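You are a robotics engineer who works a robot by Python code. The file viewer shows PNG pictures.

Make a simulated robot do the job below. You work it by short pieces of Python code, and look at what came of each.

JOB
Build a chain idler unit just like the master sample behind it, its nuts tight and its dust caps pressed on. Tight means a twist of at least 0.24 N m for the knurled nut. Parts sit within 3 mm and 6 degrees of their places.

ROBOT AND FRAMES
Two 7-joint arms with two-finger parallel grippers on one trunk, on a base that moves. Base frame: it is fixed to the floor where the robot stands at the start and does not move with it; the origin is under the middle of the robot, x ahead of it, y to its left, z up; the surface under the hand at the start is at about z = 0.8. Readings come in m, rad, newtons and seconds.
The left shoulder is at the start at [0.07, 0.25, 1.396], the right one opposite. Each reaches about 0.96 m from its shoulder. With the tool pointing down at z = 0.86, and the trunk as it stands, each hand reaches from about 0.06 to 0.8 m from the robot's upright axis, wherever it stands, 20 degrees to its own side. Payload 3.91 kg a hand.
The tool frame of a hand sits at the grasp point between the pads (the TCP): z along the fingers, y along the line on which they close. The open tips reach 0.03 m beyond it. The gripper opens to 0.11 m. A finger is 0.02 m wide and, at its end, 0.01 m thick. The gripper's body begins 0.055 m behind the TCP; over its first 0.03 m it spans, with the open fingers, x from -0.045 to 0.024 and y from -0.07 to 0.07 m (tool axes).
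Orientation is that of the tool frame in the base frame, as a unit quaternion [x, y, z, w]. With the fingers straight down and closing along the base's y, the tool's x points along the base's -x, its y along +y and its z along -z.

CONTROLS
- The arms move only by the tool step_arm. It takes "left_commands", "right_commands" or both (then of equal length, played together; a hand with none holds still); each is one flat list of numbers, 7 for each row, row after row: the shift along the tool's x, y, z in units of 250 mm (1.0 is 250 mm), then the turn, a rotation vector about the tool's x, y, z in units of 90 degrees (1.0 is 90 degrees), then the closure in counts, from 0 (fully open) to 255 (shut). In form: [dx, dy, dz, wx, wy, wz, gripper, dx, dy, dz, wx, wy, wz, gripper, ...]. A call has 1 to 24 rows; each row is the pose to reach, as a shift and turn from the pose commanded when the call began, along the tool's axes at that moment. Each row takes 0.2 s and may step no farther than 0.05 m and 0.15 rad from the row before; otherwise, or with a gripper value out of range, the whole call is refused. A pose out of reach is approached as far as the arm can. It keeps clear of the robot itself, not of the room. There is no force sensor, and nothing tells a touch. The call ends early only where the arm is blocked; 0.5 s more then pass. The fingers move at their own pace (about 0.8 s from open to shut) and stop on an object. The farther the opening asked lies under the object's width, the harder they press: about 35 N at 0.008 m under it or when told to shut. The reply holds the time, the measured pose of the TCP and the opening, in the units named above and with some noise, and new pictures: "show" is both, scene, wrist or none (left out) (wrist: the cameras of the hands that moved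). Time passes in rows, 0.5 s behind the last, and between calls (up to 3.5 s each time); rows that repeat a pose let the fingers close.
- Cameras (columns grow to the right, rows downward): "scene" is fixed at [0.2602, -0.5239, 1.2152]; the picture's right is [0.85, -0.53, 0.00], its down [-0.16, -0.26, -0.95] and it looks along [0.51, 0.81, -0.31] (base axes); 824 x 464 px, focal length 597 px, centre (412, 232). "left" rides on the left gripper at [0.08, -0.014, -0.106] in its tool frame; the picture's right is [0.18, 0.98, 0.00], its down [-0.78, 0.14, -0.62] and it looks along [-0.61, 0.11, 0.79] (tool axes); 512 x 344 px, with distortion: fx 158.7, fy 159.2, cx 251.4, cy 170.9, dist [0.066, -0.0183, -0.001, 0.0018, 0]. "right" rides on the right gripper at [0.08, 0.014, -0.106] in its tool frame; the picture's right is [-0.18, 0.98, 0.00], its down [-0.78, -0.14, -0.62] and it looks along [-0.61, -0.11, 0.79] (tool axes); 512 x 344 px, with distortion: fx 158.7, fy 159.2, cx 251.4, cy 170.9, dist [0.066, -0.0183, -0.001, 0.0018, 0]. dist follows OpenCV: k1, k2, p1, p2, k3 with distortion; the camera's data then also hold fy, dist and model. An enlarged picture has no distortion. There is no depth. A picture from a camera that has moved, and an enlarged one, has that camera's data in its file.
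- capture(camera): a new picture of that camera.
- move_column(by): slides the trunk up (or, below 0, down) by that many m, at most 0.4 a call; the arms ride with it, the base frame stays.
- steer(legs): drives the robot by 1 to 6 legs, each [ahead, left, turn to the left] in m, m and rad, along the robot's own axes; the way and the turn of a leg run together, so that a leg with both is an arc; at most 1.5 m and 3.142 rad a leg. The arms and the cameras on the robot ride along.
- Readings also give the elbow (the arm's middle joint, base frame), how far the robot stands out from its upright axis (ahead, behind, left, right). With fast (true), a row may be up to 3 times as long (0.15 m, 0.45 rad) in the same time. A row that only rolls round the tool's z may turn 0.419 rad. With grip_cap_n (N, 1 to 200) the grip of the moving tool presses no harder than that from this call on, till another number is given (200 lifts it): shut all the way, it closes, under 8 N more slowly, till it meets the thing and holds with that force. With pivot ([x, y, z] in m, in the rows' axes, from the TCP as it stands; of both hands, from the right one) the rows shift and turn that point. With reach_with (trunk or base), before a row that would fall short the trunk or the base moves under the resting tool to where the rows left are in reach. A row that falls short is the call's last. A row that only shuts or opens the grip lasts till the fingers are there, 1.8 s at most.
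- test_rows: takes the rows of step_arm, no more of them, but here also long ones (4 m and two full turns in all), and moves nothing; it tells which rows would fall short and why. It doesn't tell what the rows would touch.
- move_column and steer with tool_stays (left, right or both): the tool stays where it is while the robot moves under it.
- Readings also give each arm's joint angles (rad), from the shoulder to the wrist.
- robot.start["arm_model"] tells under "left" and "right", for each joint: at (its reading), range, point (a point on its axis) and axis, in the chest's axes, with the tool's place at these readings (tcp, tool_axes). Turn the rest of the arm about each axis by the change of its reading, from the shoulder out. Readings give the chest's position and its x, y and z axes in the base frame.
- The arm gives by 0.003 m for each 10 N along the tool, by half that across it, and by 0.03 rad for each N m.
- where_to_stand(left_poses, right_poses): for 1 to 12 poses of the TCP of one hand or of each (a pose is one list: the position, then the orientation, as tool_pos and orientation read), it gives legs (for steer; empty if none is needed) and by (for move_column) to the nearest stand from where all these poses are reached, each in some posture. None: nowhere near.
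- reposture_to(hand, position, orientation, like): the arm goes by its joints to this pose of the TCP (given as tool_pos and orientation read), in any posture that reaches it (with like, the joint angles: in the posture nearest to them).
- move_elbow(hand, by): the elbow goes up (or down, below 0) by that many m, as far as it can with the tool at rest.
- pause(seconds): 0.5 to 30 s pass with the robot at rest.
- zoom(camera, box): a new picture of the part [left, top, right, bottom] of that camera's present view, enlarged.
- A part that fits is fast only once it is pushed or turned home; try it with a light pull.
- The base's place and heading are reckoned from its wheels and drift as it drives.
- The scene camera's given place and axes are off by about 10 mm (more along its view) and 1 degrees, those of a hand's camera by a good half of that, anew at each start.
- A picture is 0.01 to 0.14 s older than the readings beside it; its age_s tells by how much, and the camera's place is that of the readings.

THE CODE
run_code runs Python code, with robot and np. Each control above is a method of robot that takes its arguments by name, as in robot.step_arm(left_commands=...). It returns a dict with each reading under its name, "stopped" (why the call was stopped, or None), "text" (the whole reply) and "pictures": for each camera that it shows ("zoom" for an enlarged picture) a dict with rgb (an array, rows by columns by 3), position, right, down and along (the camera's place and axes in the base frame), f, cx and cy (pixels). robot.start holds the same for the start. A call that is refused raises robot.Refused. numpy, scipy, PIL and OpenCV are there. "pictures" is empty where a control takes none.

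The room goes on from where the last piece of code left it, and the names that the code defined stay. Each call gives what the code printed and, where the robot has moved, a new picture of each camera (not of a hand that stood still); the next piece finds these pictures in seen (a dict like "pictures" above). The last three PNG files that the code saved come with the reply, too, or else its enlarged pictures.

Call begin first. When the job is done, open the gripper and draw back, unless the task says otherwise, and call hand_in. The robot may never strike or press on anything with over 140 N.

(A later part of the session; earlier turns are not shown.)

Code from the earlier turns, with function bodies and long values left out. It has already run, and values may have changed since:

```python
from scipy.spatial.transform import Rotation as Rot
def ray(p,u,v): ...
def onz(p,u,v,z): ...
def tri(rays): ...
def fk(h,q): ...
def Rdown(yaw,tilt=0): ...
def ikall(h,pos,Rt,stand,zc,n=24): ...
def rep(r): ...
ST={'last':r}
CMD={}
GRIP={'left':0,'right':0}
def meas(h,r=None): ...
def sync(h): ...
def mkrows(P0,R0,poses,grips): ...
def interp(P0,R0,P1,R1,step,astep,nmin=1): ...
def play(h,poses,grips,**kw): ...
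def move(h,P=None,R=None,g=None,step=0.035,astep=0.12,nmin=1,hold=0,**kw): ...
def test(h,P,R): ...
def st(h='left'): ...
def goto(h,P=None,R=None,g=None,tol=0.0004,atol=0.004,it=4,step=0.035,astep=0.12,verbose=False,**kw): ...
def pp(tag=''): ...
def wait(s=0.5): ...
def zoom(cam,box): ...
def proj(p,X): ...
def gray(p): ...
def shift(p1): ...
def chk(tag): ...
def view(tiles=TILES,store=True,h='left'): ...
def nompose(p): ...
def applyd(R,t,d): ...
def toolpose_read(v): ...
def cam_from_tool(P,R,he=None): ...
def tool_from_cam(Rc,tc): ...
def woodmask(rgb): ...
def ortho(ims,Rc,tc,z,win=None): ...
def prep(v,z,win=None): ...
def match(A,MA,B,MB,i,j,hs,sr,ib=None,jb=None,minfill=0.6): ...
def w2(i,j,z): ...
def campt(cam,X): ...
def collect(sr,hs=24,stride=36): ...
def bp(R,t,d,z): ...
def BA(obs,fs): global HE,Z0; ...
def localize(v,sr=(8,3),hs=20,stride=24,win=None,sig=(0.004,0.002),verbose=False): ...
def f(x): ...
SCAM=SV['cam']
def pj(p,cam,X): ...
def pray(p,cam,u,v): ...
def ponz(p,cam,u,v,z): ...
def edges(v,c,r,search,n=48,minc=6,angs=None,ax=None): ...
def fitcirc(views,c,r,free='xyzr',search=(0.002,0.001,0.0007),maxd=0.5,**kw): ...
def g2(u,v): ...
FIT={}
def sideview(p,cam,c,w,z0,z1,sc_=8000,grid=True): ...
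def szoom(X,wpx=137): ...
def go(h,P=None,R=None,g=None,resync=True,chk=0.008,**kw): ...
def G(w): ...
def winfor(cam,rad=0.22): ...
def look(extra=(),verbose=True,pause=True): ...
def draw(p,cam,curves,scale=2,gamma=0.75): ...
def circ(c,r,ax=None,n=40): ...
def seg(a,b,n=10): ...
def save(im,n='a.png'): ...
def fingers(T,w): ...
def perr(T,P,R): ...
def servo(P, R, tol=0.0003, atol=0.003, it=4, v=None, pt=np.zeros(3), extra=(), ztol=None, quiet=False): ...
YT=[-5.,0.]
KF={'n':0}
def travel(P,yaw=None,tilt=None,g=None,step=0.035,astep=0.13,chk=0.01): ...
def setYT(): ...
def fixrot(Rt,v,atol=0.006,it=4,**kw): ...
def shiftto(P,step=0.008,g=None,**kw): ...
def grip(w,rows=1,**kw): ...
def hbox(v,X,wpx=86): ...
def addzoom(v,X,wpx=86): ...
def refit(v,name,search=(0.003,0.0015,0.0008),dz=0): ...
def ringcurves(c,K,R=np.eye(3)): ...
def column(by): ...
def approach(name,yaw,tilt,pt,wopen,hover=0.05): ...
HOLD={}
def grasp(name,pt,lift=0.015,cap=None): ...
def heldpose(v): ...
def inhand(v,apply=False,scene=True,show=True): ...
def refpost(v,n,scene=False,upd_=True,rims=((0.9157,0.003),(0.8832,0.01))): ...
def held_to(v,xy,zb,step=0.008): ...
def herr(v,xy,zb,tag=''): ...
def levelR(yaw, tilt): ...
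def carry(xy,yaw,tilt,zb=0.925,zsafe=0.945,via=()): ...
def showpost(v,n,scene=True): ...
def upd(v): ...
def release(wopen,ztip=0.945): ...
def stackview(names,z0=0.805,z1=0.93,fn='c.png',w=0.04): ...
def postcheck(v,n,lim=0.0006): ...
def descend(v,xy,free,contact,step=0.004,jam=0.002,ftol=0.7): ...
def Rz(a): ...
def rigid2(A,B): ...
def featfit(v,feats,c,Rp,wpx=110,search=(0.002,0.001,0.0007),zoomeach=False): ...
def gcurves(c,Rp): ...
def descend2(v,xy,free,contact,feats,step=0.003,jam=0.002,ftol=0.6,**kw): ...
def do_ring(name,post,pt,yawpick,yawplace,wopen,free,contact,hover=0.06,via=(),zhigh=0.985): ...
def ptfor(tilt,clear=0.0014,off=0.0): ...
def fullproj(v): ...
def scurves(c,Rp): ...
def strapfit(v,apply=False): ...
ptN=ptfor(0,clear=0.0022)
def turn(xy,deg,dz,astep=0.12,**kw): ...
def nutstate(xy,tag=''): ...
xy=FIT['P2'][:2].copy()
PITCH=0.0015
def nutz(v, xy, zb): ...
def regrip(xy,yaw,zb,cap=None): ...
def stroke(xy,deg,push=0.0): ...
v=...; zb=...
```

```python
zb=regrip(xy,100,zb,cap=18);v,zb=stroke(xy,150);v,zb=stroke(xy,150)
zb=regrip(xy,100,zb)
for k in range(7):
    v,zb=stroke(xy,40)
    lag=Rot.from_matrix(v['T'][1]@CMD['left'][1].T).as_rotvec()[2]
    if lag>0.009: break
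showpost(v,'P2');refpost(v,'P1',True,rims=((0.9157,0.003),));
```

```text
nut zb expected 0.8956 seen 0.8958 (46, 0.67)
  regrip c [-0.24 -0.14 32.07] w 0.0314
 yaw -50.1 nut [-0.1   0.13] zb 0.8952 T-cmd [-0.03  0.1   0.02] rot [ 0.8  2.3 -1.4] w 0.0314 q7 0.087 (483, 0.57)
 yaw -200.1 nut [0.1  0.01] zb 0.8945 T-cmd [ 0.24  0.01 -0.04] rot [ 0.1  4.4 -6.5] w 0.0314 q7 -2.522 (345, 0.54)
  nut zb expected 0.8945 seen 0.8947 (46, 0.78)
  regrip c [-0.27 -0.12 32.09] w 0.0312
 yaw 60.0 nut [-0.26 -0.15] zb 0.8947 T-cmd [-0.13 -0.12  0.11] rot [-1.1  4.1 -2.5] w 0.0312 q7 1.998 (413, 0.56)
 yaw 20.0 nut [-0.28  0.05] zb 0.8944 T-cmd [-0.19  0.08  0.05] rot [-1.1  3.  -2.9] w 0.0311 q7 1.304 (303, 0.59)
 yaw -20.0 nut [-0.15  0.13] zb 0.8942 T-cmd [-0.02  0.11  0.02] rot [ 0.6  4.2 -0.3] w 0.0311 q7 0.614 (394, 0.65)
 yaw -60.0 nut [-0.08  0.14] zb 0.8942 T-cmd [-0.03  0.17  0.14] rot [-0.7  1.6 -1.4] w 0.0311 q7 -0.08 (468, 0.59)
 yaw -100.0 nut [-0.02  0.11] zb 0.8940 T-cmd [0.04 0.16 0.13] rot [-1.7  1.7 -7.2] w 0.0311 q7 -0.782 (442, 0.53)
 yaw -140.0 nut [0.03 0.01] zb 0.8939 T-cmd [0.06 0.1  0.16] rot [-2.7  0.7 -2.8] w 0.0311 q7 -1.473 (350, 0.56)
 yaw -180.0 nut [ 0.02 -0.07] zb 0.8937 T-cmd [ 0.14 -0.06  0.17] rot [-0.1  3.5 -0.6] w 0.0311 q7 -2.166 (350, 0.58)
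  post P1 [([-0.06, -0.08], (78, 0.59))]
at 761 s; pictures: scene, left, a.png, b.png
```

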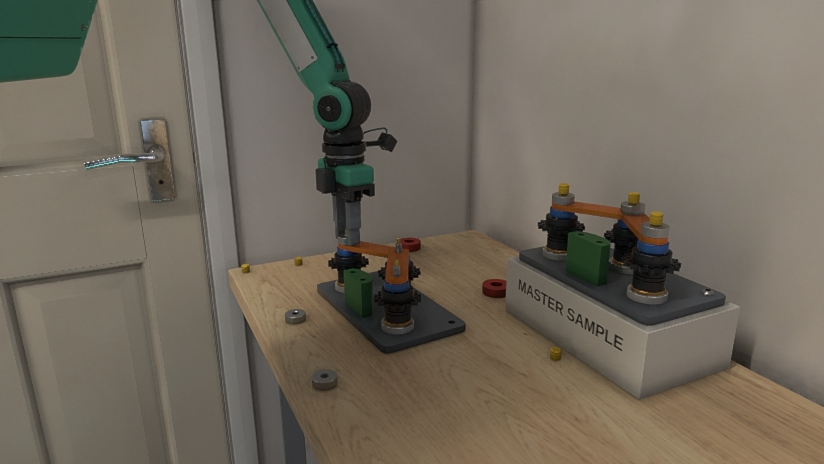

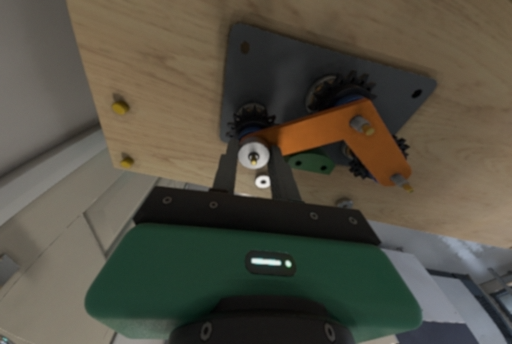

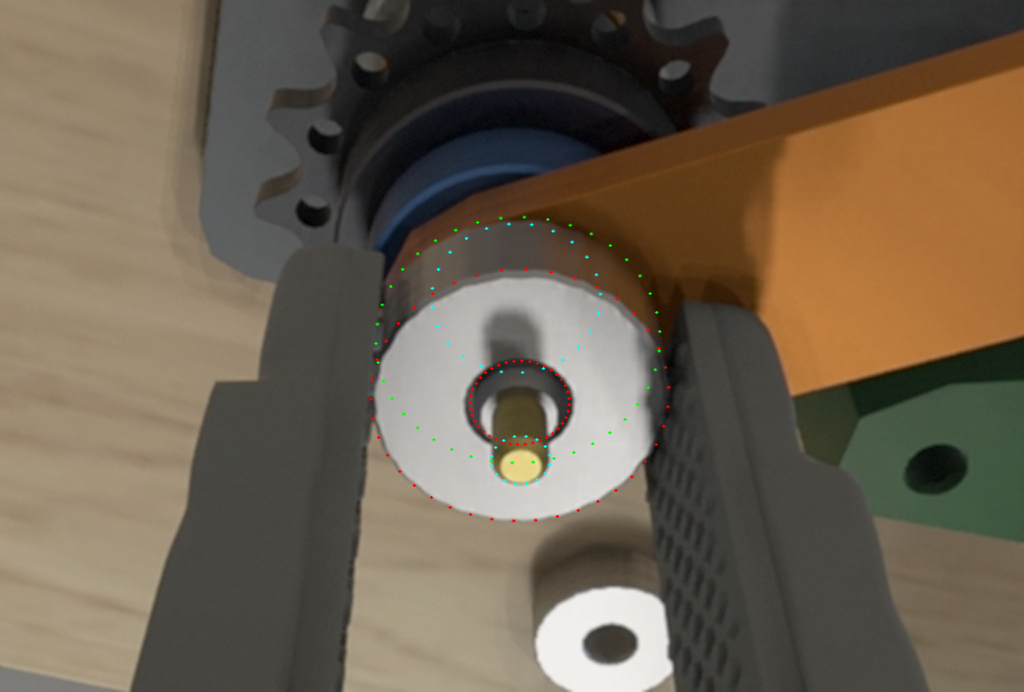

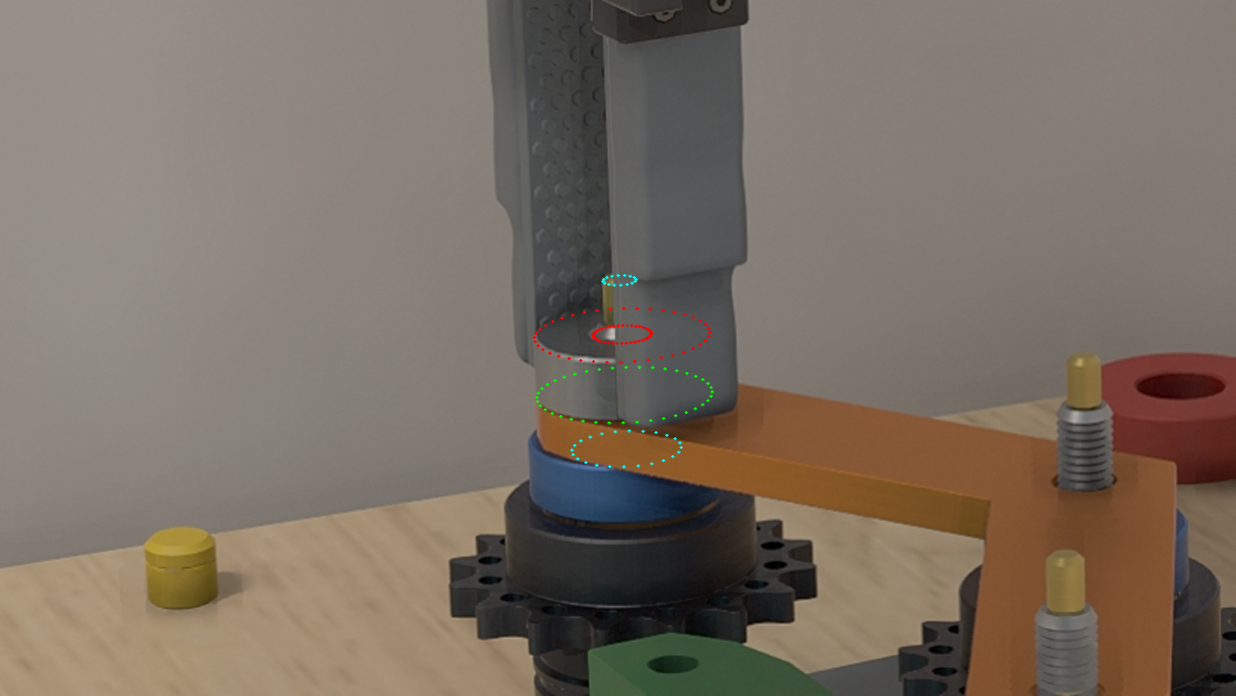

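```python
zb=regrip(xy,100,zb)
PICS=[]
for k in range(8):
    v,zb=stroke(xy,25)
    PICS.append(addzoom(v,[*xy,0.903],86)['rgb'])
    lag=Rot.from_matrix(v['T'][1]@CMD['left'][1].T).as_rotvec()[2]
    if lag>0.009: break
showpost(v,'P2');refpost(v,'P1',True,rims=((0.9157,0.003),))
PICS+=[PICS[0]*0]*(8-len(PICS))
save(np.vstack([np.hstack(PICS[:4]),np.hstack(PICS[4:])]),'c.png')
```

```text
nut zb expected 0.8937 seen 0.8936 (47, 0.81)
  regrip c [-0.09 -0.38 32.3 ] w 0.0304
 yaw 75.1 nut [0.23 0.25] zb 0.8936 T-cmd [0.27 0.23 0.12] rot [0.4 1.4 4.7] w 0.0304 q7 2.271 (436, 0.57)
 yaw 50.1 nut [0.65 0.61] zb 0.8939 T-cmd [0.54 0.52 0.54] rot [ 2.7 -3.6 -2.3] w 0.0311 q7 1.841 (379, 0.57)
 yaw 25.1 nut [0.72 0.2 ] zb 0.8939 T-cmd [0.7  0.23 0.66] rot [-0.7 -0.8  3.2] w 0.0313 q7 1.403 (330, 0.52)
 yaw 0.1 nut [ 0.35 -0.15] zb 0.8938 T-cmd [ 0.27 -0.14  0.67] rot [-0.3 -2.3  6.1] w 0.0312 q7 0.981 (347, 0.55)
 yaw -24.9 nut [ 1.23 -0.76] zb 0.8938 T-cmd [ 1.11 -0.66  0.78] rot [-3.2 -3.6  6.8] w 0.0309 q7 0.548 (392, 0.6)
 yaw -49.9 nut [-0.31 -0.01] zb 0.8938 T-cmd [-0.26  0.05  0.87] rot [-1.9  1.5 -0.7] w 0.0304 q7 0.094 (474, 0.58)
 yaw -74.9 nut [-0.35  0.28] zb 0.8934 T-cmd [-0.37  0.23  0.6 ] rot [ 1.6 -0.5 -4.8] w 0.0309 q7 -0.333 (462, 0.73)
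 yaw -99.9 nut [-0.19  0.44] zb 0.8933 T-cmd [-0.27  0.27  0.63] rot [ 5.5 -2.5 -0.5] w 0.0313 q7 -0.749 (461, 0.53)
  post P1 [([0.05, 0.15], (35, 0.54))]
at 787 s; pictures: scene, left, a.png, b.png
```

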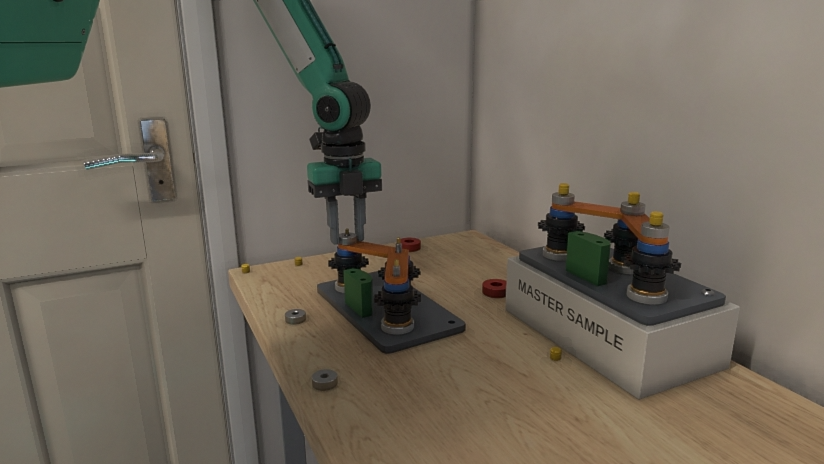

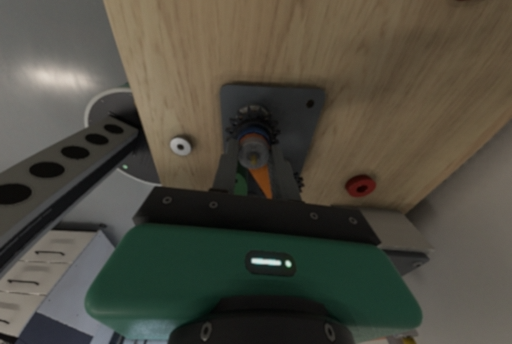

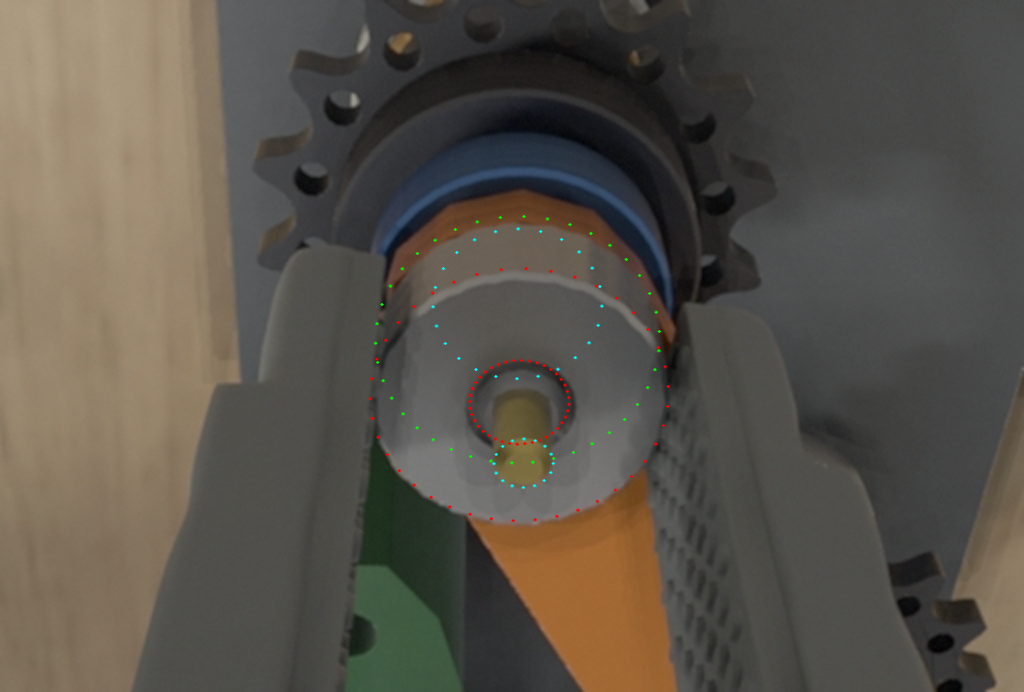

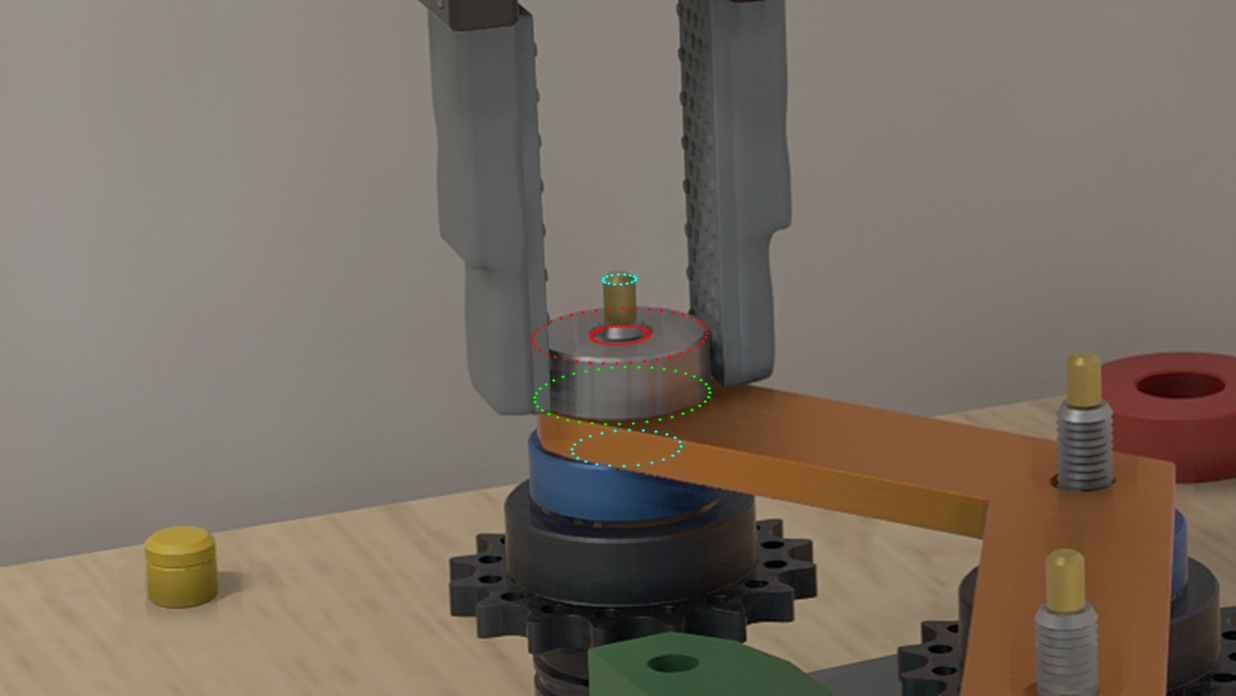

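```python
def yawof(v): R=v['T'][1];return np.arctan2(-R[0,1],R[1,1])
def springback(tag=''):
    v1=look(verbose=False,pause=False);grip(0.044);v2=look(verbose=False)
    d=Rot.from_matrix(v2['T'][1]@v1['T'][1].T).as_rotvec()
    print(tag,'spring-back mrad',(d*1000).round(1),'=> about %.2f N m'%(-d[2]/0.03),'shift',((v2['T'][0]-v1['T'][0])*1000).round(2));return v2
def nutpic(xy): 
    return sideview(szoom([*xy,0.90]),SCAM,xy,0.022,0.88,0.92,sc_=12000)
turn(xy,-12,0,astep=0.05);v=springback('18 N');A1=nutpic(xy)
zb=regrip(xy,YT[0]+0.0,0.8936,cap=200)
turn(xy,-12,0,astep=0.05);v=springback('35 N');A2=nutpic(xy)
save(np.hstack([A1,A2]),'c.png')
```

```text
18 N spring-back mrad [-5.  -6.  -9.4] => about 0.31 N m shift [-0.27 -0.28  0.01]
  nut zb expected 0.8936 seen 0.8935 (42, 0.55)
  regrip c [-0.04 -0.12 33.09] w 0.0301
35 N spring-back mrad [ -0.1   1.5 -12.8] => about 0.43 N m shift [-0.16 -0.26 -0.04]
at 795 s; pictures: scene, left, c.png
```

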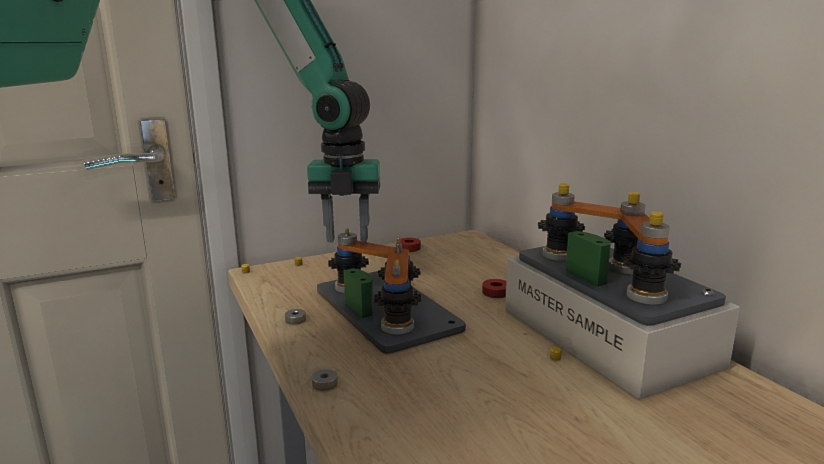

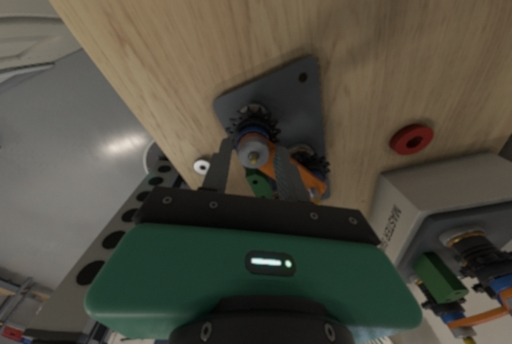

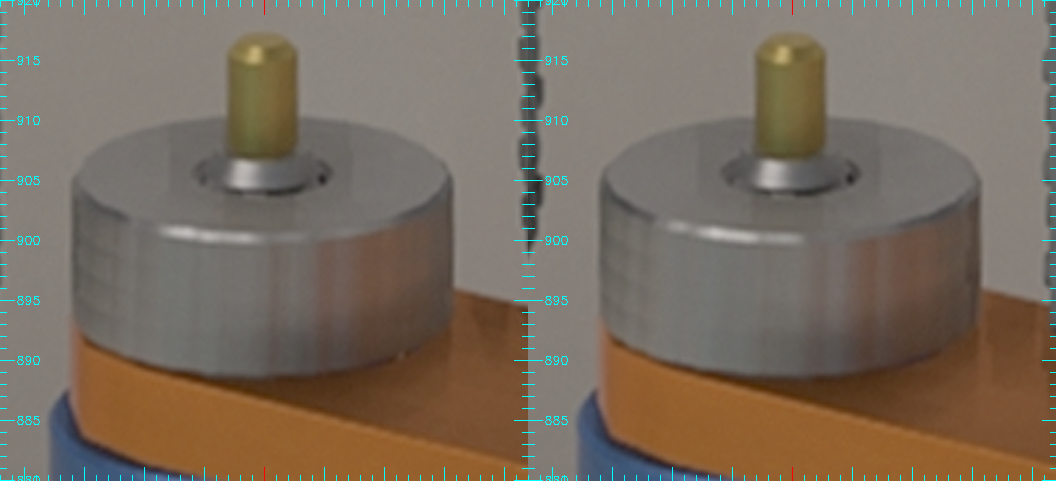

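```python
zb=regrip(xy,YT[0]+0.0,0.8935)
turn(xy,-20,0,astep=0.05);v=springback('35 N');A3=nutpic(xy)
CMD['left']=(v['T'][0],CMD['left'][1]);shiftto(CMD['left'][0]+[0,0,0.05],step=0.012)
travel([0.62,0.29,0.975],-5,0,g=G(0.046));st()
column(0.06)
travel([*FIT['nut2'][:2],0.96],-5,0)
v=approach('nut2',-5,0,ptN,0.046,hover=0.05)
v=grasp('nut2',ptN);st()
xy=FIT['P3'][:2].copy()
v=carry(xy,90,0,via=[(0.66,0.24,30)]);refpost(v,'P3',True,rims=((0.9157,0.003),));refpost(v,'P1',True,rims=((0.9157,0.003),));showpost(v,'P3');st()
save(np.hstack([A2,A3]),'c.png')
```

```text
nut zb expected 0.8935 seen 0.8935 (43, 0.49)
  regrip c [-0.28 -0.15 33.12] w 0.0304
35 N spring-back mrad [  7.3  -3.5 -18.2] => about 0.61 N m shift [-0.33 -0.49 -0.03]
left t 805.4 pos [0.6205 0.291  0.974 ] err mm [ 0.2  0.4 -0.4] rot err [-0.001  0.    -0.002] w 0.0456 q [0.442, 1.864, -1.45, 2.161, 1.148, -0.614, 1.044] elb [0.5114, 0.4696, 1.4708] chest z 1.3835
column None [0.1334, -0.0447, 1.4469] [0.5358, 0.4674, 1.4829]
  look (319, 0.59, array([0.14, 0.3 , 0.09, 0.05, 0.06, 0.05]), array([-0.4,  0.9, -0.4, -0.1, -0.1,  0.5])) T [0.5547 0.2678 0.8821] w 0.0456
  refit nut2 [([0.02, 0.19], (95, 0.88)), ([-0.03, 0.28], (93, 0.69))]
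  refit nut2 [([-0.01, -0.05], (93, 0.69)), ([-0.04, 0.0], (92, 0.63))]
  at grasp e [-0.07 -0.19  0.67] (189, 0.6)
  refit nut2 [([-0.02, -0.02], (91, 0.7)), ([0.02, -0.0], (88, 0.53))]
  refit nut2 [([-0.07, -0.61], (88, 0.7)), ([-0.0, -0.71], (89, 0.54))]
  width 0.0305 hold c [-0.2901 -0.2292 33.0175] vs [ 0.   0.  32.2]
  in hand: shift [([-0.07, 0.04], (42, 0.74)), ([0.04, -0.04], (42, 0.45))] axis [-0.4  0.6] w 0.0305
left t 816.6 pos [0.5541 0.2672 0.8467] err mm [-0.7 -1.6 -1.2] rot err [0.002 0.003 0.001] w 0.0305 q [0.332, 1.414, -1.653, 1.876, 0.524, -0.52, 1.627] elb [0.5622, 0.436, 1.3679] chest z 1.4469
    zb 0.9450 part err mm [-0.76  0.46 -0.54] axis [ 1.6 -4.8] w 0.0305 (615, 0.51)
  in hand: shift [([-0.03, 0.0], (41, 0.66)), ([-0.1, 0.07], (44, 0.55))] axis [ 1.6 -4.8] w 0.0305
    zb 0.9250 part err mm [-0.09 -0.32 -0.29] axis [ 1.7 -4.8] w 0.0305 (598, 0.52)
  post P3 [([0.21, 0.78], (41, 0.56))]
  post P1 [([-0.11, -0.08], (87, 0.72))]
left t 824.2 pos [0.7162 0.223  0.9575] err mm [ 0.8  0.1 -0.3] rot err [-0.     0.001 -0.003] w 0.0305 q [0.559, 1.511, -1.393, 1.845, 1.218, -0.798, 2.63] elb [0.5705, 0.4425, 1.4088] chest z 1.4472
at 824 s; pictures: scene, right, left, a.png, b.png, c.png
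```

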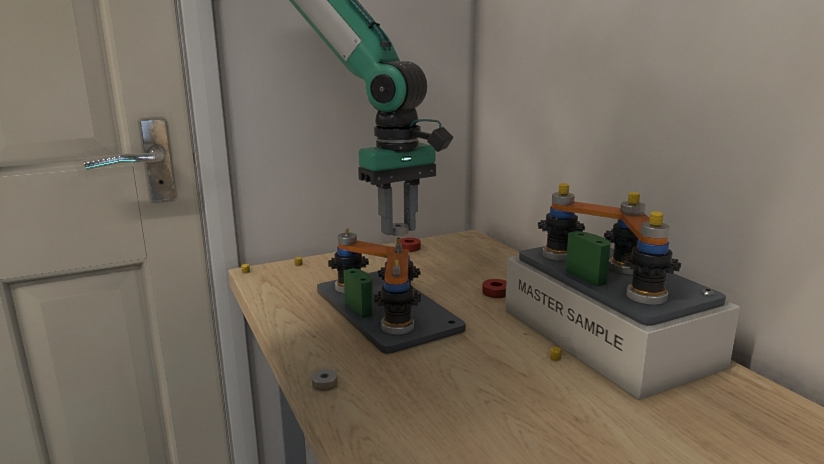

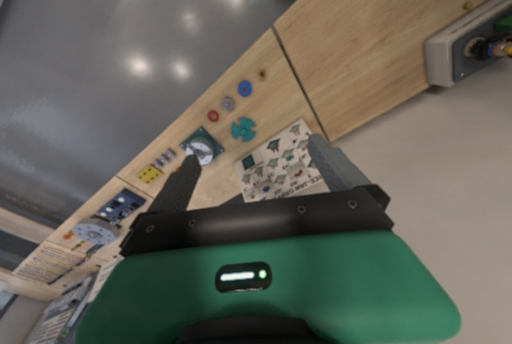

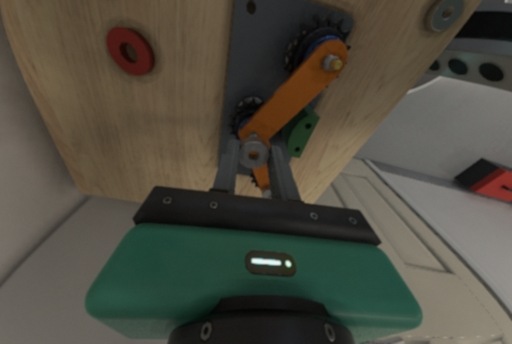

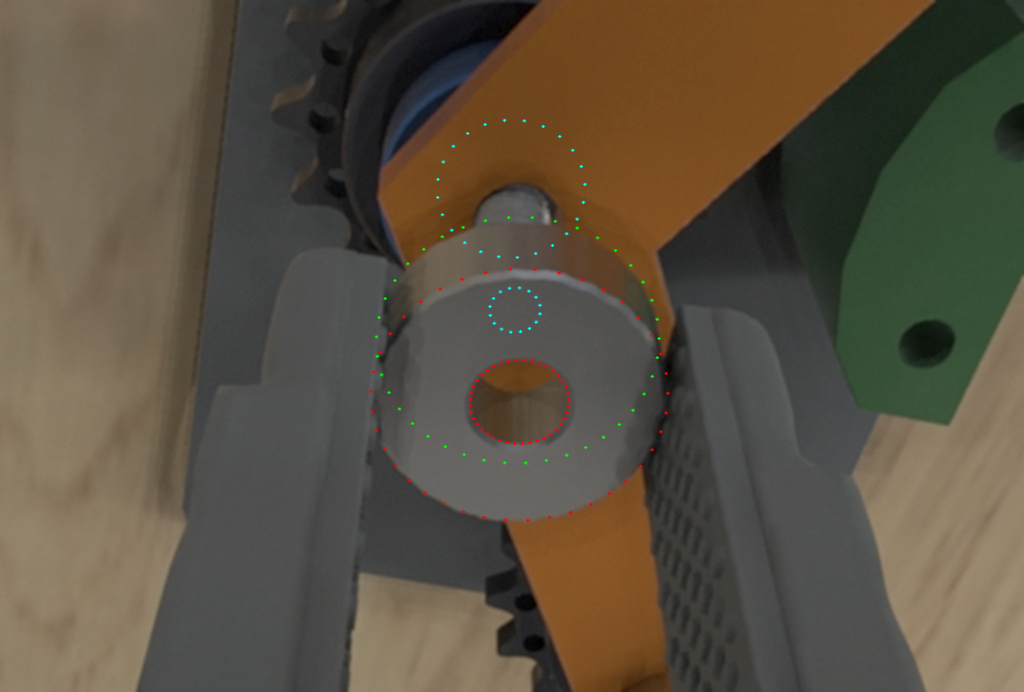

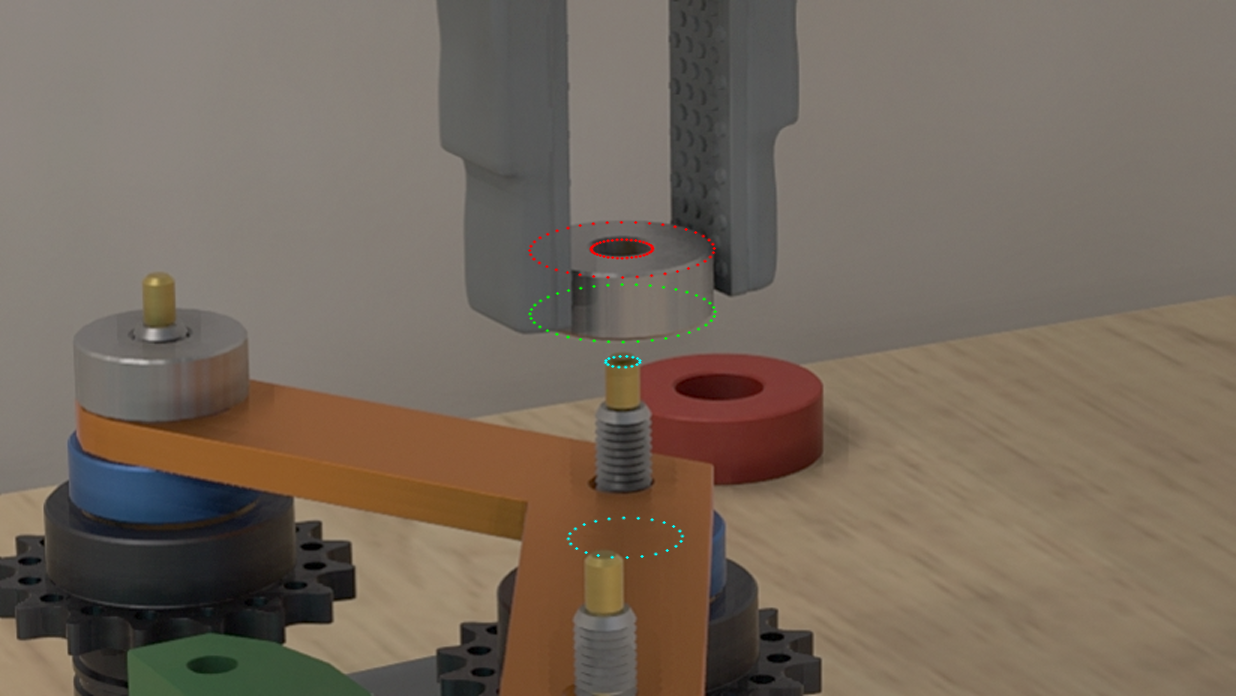

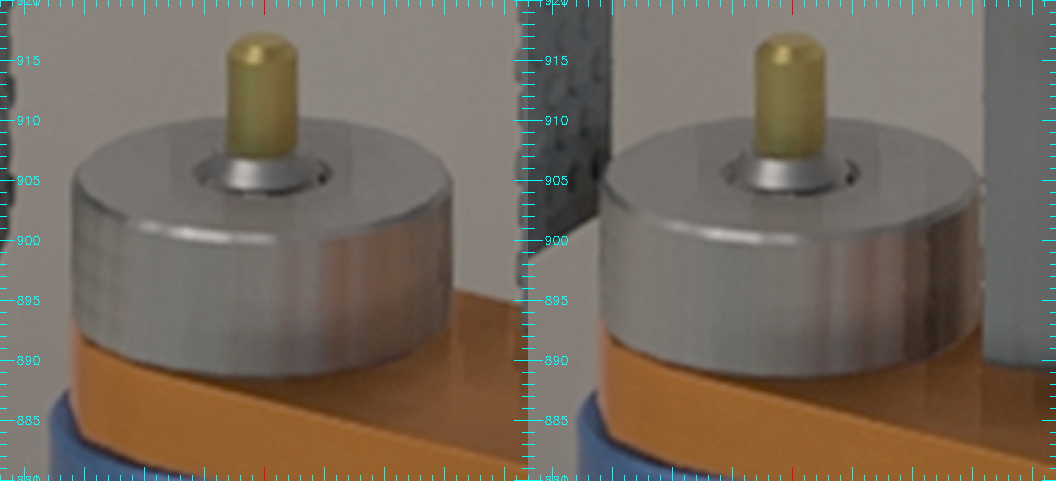

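```python
def startnut(v,xy):
    v,ok=descend(v,xy,[0.919,0.911],[0.9065,0.9035,0.8985],step=0.002,jam=0.0016,ftol=0.5)
    zb=heldpose(v)[0][2];print('stopped at',zb)
    assert 0.9005<zb<0.9025
    shiftto(CMD['left'][0]+[0,0,0.0012],step=0.002)
    v,z1=stroke(xy,150);v,z1=stroke(xy,145);print('sank',(zb-z1)*1000)
    assert zb-z1>0.0007
    return v,z1
v,zb=startnut(v,xy)
for k in range(4):
    zb=regrip(xy,95,zb);v,zb=stroke(xy,305,0.0003)
zb=regrip(xy,95,zb);v,zb=stroke(xy,235)
showpost(v,'P3');st()
```

```text
free zb 0.9190 part err mm [0.31 0.27 0.41] axis [ 1.8 -5. ] w 0.0305 (579, 0.48)
   free zb 0.9110 part err mm [-0.64 -0.29  0.02] axis [ 1.8 -4.7] w 0.0305 (563, 0.5)
   free zb 0.9120 part err mm [-0.59  0.05  0.04] axis [ 1.7 -4.9] w 0.0305 (557, 0.5)
   free zb 0.9110 part err mm [-0.3   0.6  -0.22] axis [ 1.8 -4.9] w 0.0305 (567, 0.49)
   free zb 0.9120 part err mm [ 0.36 -0.25 -0.48] axis [ 1.7 -4.8] w 0.0305 (559, 0.49)
   in zb 0.9065 part err mm [ 0.63 -0.3  -0.03] axis [ 2.2 -5.2] w 0.0305 (553, 0.52)
  in hand: shift [([0.0, -0.09], (39, 0.69)), ([-0.09, 0.06], (44, 0.57))] axis [ 2.2 -5.2] w 0.0305
   in zb 0.9035 part err mm [ 0.68 -0.2   0.82] axis [ 1.9 -4.7] w 0.0305 (549, 0.49)
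  in hand: shift [([0.42, 0.03], (43, 0.37)), ([-0.08, 0.07], (45, 0.56))] axis [ 1.9 -4.7] w 0.0305
   in zb 0.8985 part err mm [ 0.01 -0.09  2.78] axis [ 1.4 -4.3] w 0.0305 (544, 0.52)
  in hand: shift [([0.02, -0.42], (34, 0.53)), ([-0.04, -0.11], (44, 0.52))] axis [ 1.4 -4.3] w 0.0305
  JAM?
stopped at 0.901279086293181
 yaw -60.0 nut [-0.14  0.07] zb 0.9007 T-cmd [-0.05  0.04  1.6 ] rot [ 1.3  2.2 -1.2] w 0.0304 q7 0.026 (599, 0.56)
 yaw -205.0 nut [0.12 0.06] zb 0.9000 T-cmd [0.1  0.03 1.52] rot [ 0.1 -0.2 -4. ] w 0.0303 q7 -2.506 (581, 0.56)
sank 1.2909032019895461
  nut zb expected 0.9000 seen 0.8997 (42, 0.71)
  regrip c [ 0.05 -0.25 32.39] w 0.0305
 yaw -210.1 nut [0.06 0.08] zb 0.8984 T-cmd [ 0.05 -0.02  0.26] rot [ 3.1 -0.4 -2.9] w 0.0305 q7 -2.595 (561, 0.61)
  nut zb expected 0.8984 seen 0.8984 (40, 0.78)
  regrip c [-0.15 -0.29 32.34] w 0.0305
 yaw -210.0 nut [-0.35  0.35] zb 0.8971 T-cmd [-0.37  0.33  0.32] rot [ 0.5 -0.7  0.5] w 0.0305 q7 -2.594 (565, 0.61)
  nut zb expected 0.8971 seen 0.8971 (42, 0.62)
  regrip c [ 0.22 -0.31 32.79] w 0.0306
 yaw -210.2 nut [0.19 0.1 ] zb 0.8958 T-cmd [0.2  0.08 0.25] rot [0.5 0.5 2.5] w 0.0308 q7 -2.592 (571, 0.6)
  nut zb expected 0.8958 seen 0.8959 (39, 0.69)
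  regrip c [ 0.   -0.04 32.09] w 0.0311
 yaw -210.0 nut [-0.03 -0.1 ] zb 0.8946 T-cmd [ 0.03 -0.11  0.25] rot [0.5 1.9 1.4] w 0.0311 q7 -2.59 (562, 0.62)
  nut zb expected 0.8946 seen 0.8947 (41, 0.66)
  regrip c [-0.09  0.1  33.38] w 0.0309
 yaw -139.8 nut [-0.09 -0.47] zb 0.8935 T-cmd [-0.16 -0.37 -0.14] rot [-3.1 -2.2 -3.1] w 0.0309 q7 -1.363 (305, 0.63)
left t 955.3 pos [0.7143 0.2246 0.9257] err mm [-1.3  1.1 -1.4] rot err [-0.002 -0.003 -0.006] w 0.0309 q [0.546, 1.447, -1.435, 1.77, 1.178, -0.742, -1.363] elb [0.5779, 0.4312, 1.3933] chest z 1.4517
at 955 s; pictures: scene, left, a.png, b.png
```

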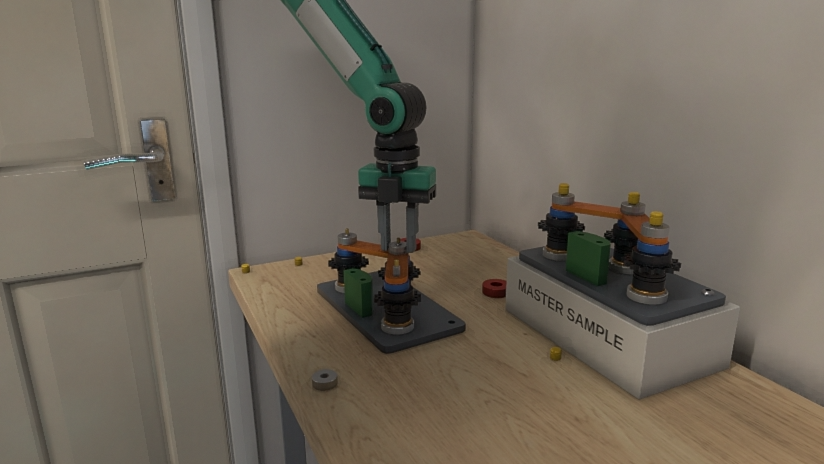

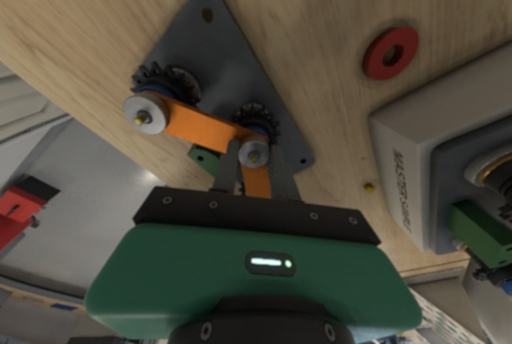

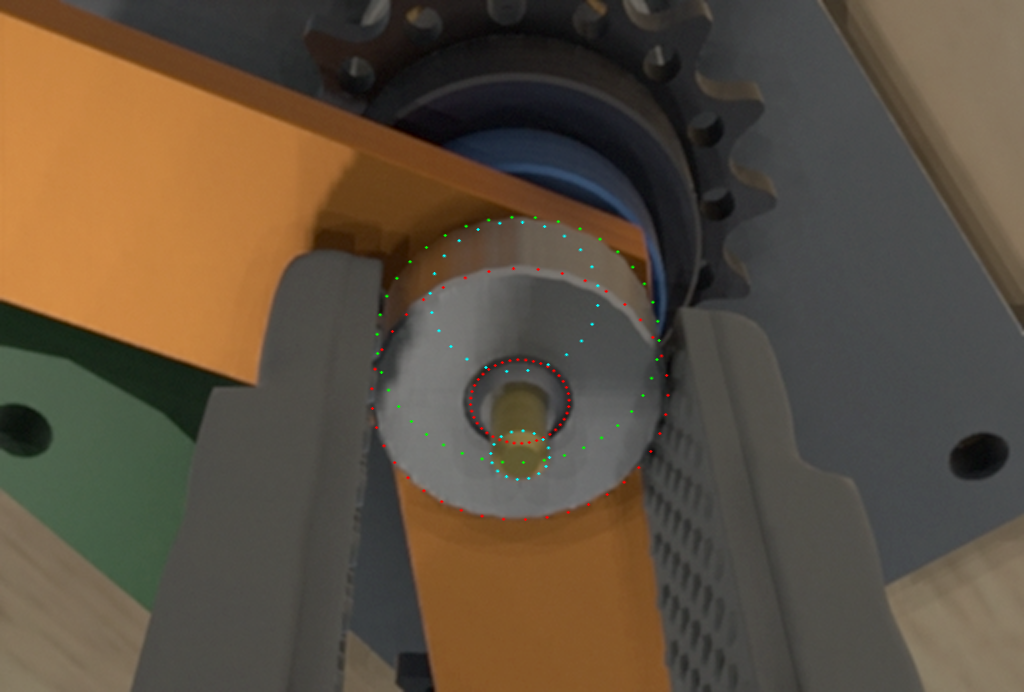

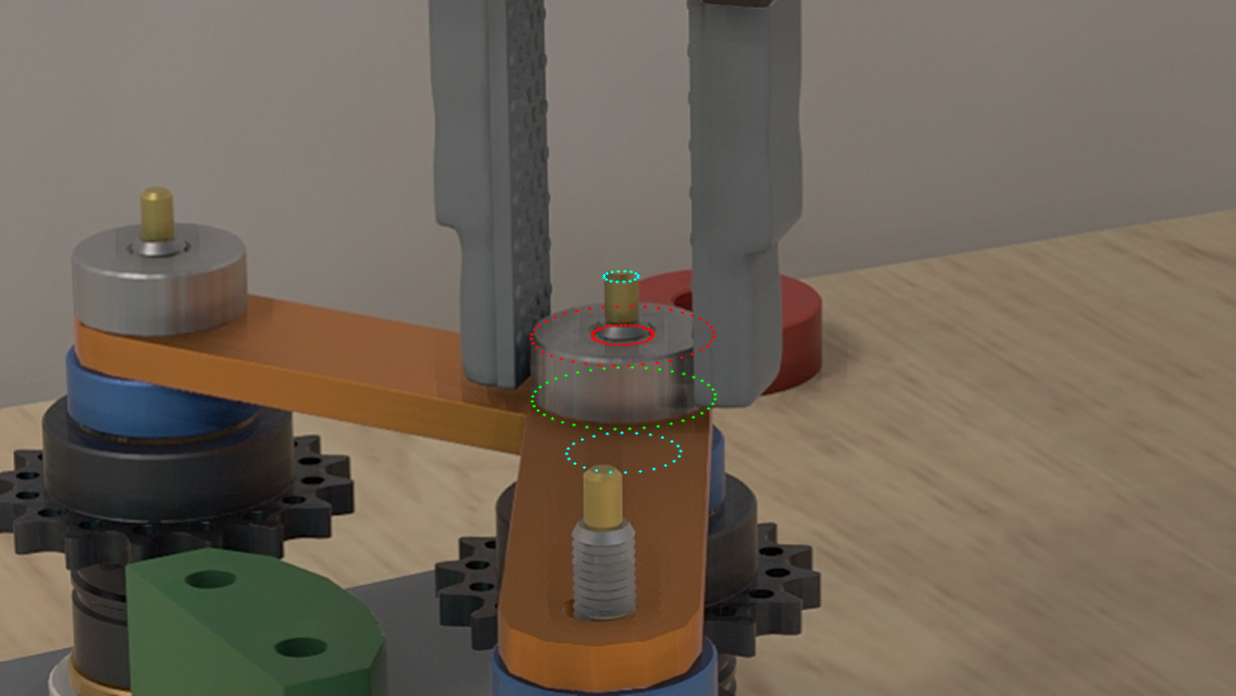

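```python
def springback(tag=''):
    v1=look(verbose=False,pause=False);grip(0.044);v2=look(verbose=False)
    d=Rot.from_matrix(v2['T'][1]@v1['T'][1].T).as_rotvec();v2['tq']=-d[2]/0.03
    print(tag,'spring-back mrad',(d*1000).round(1),'=> about %.2f N m'%(-d[2]/0.03),'shift',((v2['T'][0]-v1['T'][0])*1000).round(2));return v2
def tighten(xy,zb,yaw0=0):
    v=springback('before');good=0;yaw=yaw0
    for k in range(8):
        zb=regrip(xy,yaw,zb);turn(xy,-25,-0.00005,astep=0.05);v=springback('step %d'%k);yaw=YT[0]
        good+=v['tq']>0.38
        if good>=2: break
    return v,good
v,good=tighten(xy,zb);print(good)
save(nutpic(xy),'c.png');refpost(v,'P1',True,rims=((0.9157,0.003),));refpost(v,'P2',True,rims=((0.9157,0.003),))
```

```text
before spring-back mrad [ 4.2  8.8 -0.1] => about 0.00 N m shift [0.48 0.36 0.05]
  nut zb expected 0.8935 seen 0.8934 (43, 0.65)
  regrip c [-0.36 -0.29 33.01] w 0.0303
step 0 spring-back mrad [ 0.   0.9 -4. ] => about 0.13 N m shift [-0.19 -0.25 -0.03]
  nut zb expected 0.8934 seen 0.8935 (41, 0.59)
  regrip c [-0.72  0.13 31.61] w 0.0306
step 1 spring-back mrad [0.1 1.2 0.1] => about -0.00 N m shift [ 0.06 -0.05  0.8 ]
  rot err [4.6 5.3 1.8]
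  nut zb expected 0.8935 seen 0.8934 (43, 0.56)
  regrip c [ 0.38 -0.16 32.36] w 0.0305
step 2 spring-back mrad [-0.   1.3 -9.2] => about 0.31 N m shift [-0.17 -0.36 -0.03]
  nut zb expected 0.8934 seen 0.8935 (43, 0.63)
  regrip c [-0.26  0.11 33.08] w 0.0302
step 3 spring-back mrad [  0.    1.2 -20.4] => about 0.68 N m shift [-1.01 -0.62 -0.2 ]
  nut zb expected 0.8935 seen 0.8934 (43, 0.65)
  regrip c [-0.14 -0.43 32.72] w 0.0302
step 4 spring-back mrad [-0.   1.3 -9.4] => about 0.31 N m shift [ 0.24  0.24 -0.18]
  nut zb expected 0.8934 seen 0.8934 (42, 0.52)
  regrip c [ 0.23 -0.17 33.19] w 0.031
step 5 spring-back mrad [ -2.8  -2.5 -16.6] => about 0.55 N m shift [ 0.26 -0.    0.04]
2
  post P1 [([0.14, 0.31], (40, 0.53))]
  post P2 [([0.06, -0.02], (86, 0.6))]
at 1006 s; pictures: scene, left, c.png
```

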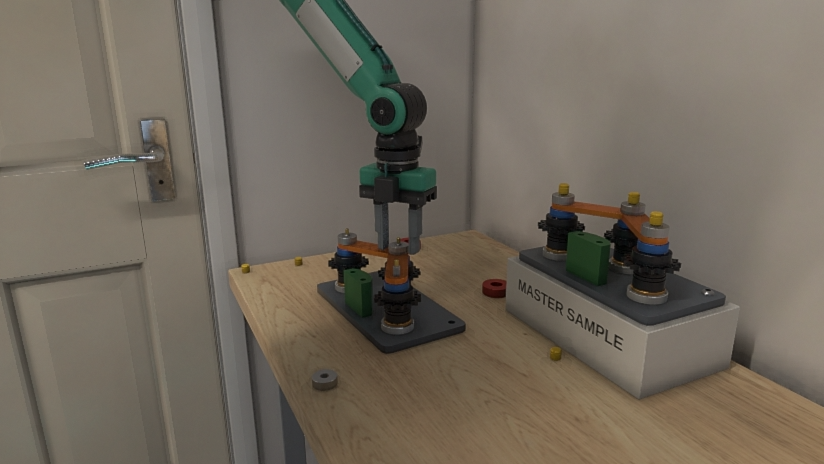

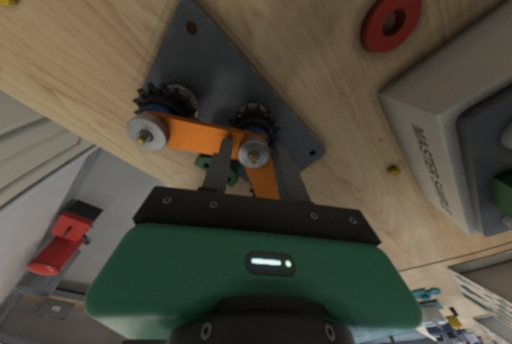

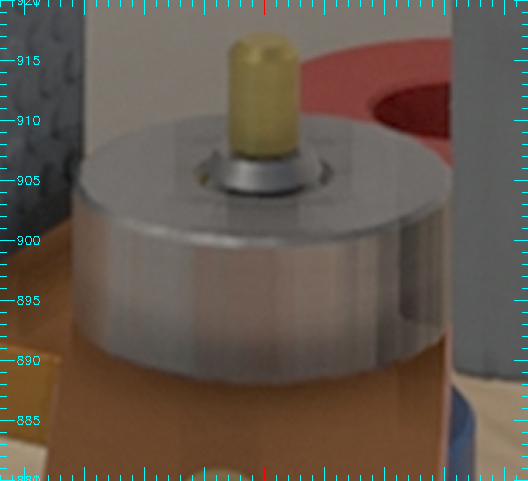

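```python
CMD['left']=(v['T'][0],CMD['left'][1]);shiftto(CMD['left'][0]+[0,0,0.05],step=0.012)
travel([0.64,0.15,0.975],-5,0,g=G(0.046));st()
column(0.04)
travel([*FIT['nut1'][:2],0.96],-5,0)
v=approach('nut1',-5,0,ptN,0.046,hover=0.05)
v=grasp('nut1',ptN);st()
xy=FIT['P1'][:2].copy()
v=carry(xy,75,0,via=[(0.62,0.12,30)]);refpost(v,'P1',True,rims=((0.9157,0.003),));refpost(v,'P2',True,rims=((0.9157,0.003),));showpost(v,'P1');st()
```

```text
left t 1011.5 pos [0.6403 0.1505 0.9738] err mm [ 0.1  0.2 -0.5] rot err [ 0.003  0.003 -0.001] w 0.0461 q [0.593, 1.464, -1.442, 2.094, 0.974, -0.929, 1.33] elb [0.5809, 0.4352, 1.3963] chest z 1.447
column None [0.1334, -0.0444, 1.4884] [0.5852, 0.422, 1.4111]
  look (403, 0.78, array([0.14, 0.22, 0.09, 0.04, 0.06, 0.04]), array([-0.7,  1.1, -0.7,  0.2,  0.6,  0.5])) T [0.5177 0.0799 0.8816] w 0.0461
  refit nut1 [([-0.07, 0.04], (94, 0.84)), ([-0.14, 0.08], (96, 0.85))]
  refit nut1 [([0.01, -0.02], (88, 0.7)), ([-0.01, 0.04], (96, 0.82))]
  at grasp e [-0.73 -0.64  0.45] (209, 0.63)
  at grasp e [-0.31  0.31 -0.15]
  refit nut1 [([0.01, -0.04], (78, 0.67)), ([0.01, -0.04], (95, 0.75))]
  refit nut1 [([0.52, -0.14], (82, 0.7)), ([0.57, -0.1], (88, 0.7))]
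  width 0.0303 hold c [-0.5193 -0.1763 32.2862] vs [ 0.   0.  32.2]
  in hand: shift [([-0.09, 0.05], (40, 0.6)), ([-0.02, 0.02], (44, 0.52))] axis [0.4 0.7] w 0.0303
left t 1023.1 pos [0.5158 0.0785 0.8462] err mm [ 0.3 -0.9 -0.6] rot err [ 0.002 -0.     0.001] w 0.0303 q [0.333, 1.018, -1.513, 1.868, 0.482, -0.922, 1.74] elb [0.5748, 0.36, 1.273] chest z 1.4885
    zb 0.9450 part err mm [-0.38 -0.27 -0.13] axis [-3.2  2.8] w 0.0303 (460, 0.45)
  in hand: shift [([0.01, 0.01], (38, 0.66)), ([-0.0, 0.02], (44, 0.57))] axis [-3.2  2.8] w 0.0303
    zb 0.9250 part err mm [-0.3  -0.26  0.27] axis [-3.   2.7] w 0.0303 (420, 0.48)
  post P1 [([-0.6, -0.74], (42, 0.45))]
  post P2 [([-0.12, -0.03], (38, 0.55))]
left t 1030.5 pos [0.6608 0.1403 0.9573] err mm [-0.  -0.5 -0.2] rot err [ 0.    -0.001 -0.   ] w 0.0303 q [0.401, 1.33, -1.269, 1.923, 0.939, -0.904, 2.676] elb [0.5818, 0.4158, 1.3858] chest z 1.4883
at 1030 s; pictures: scene, right, left, a.png, b.png
```

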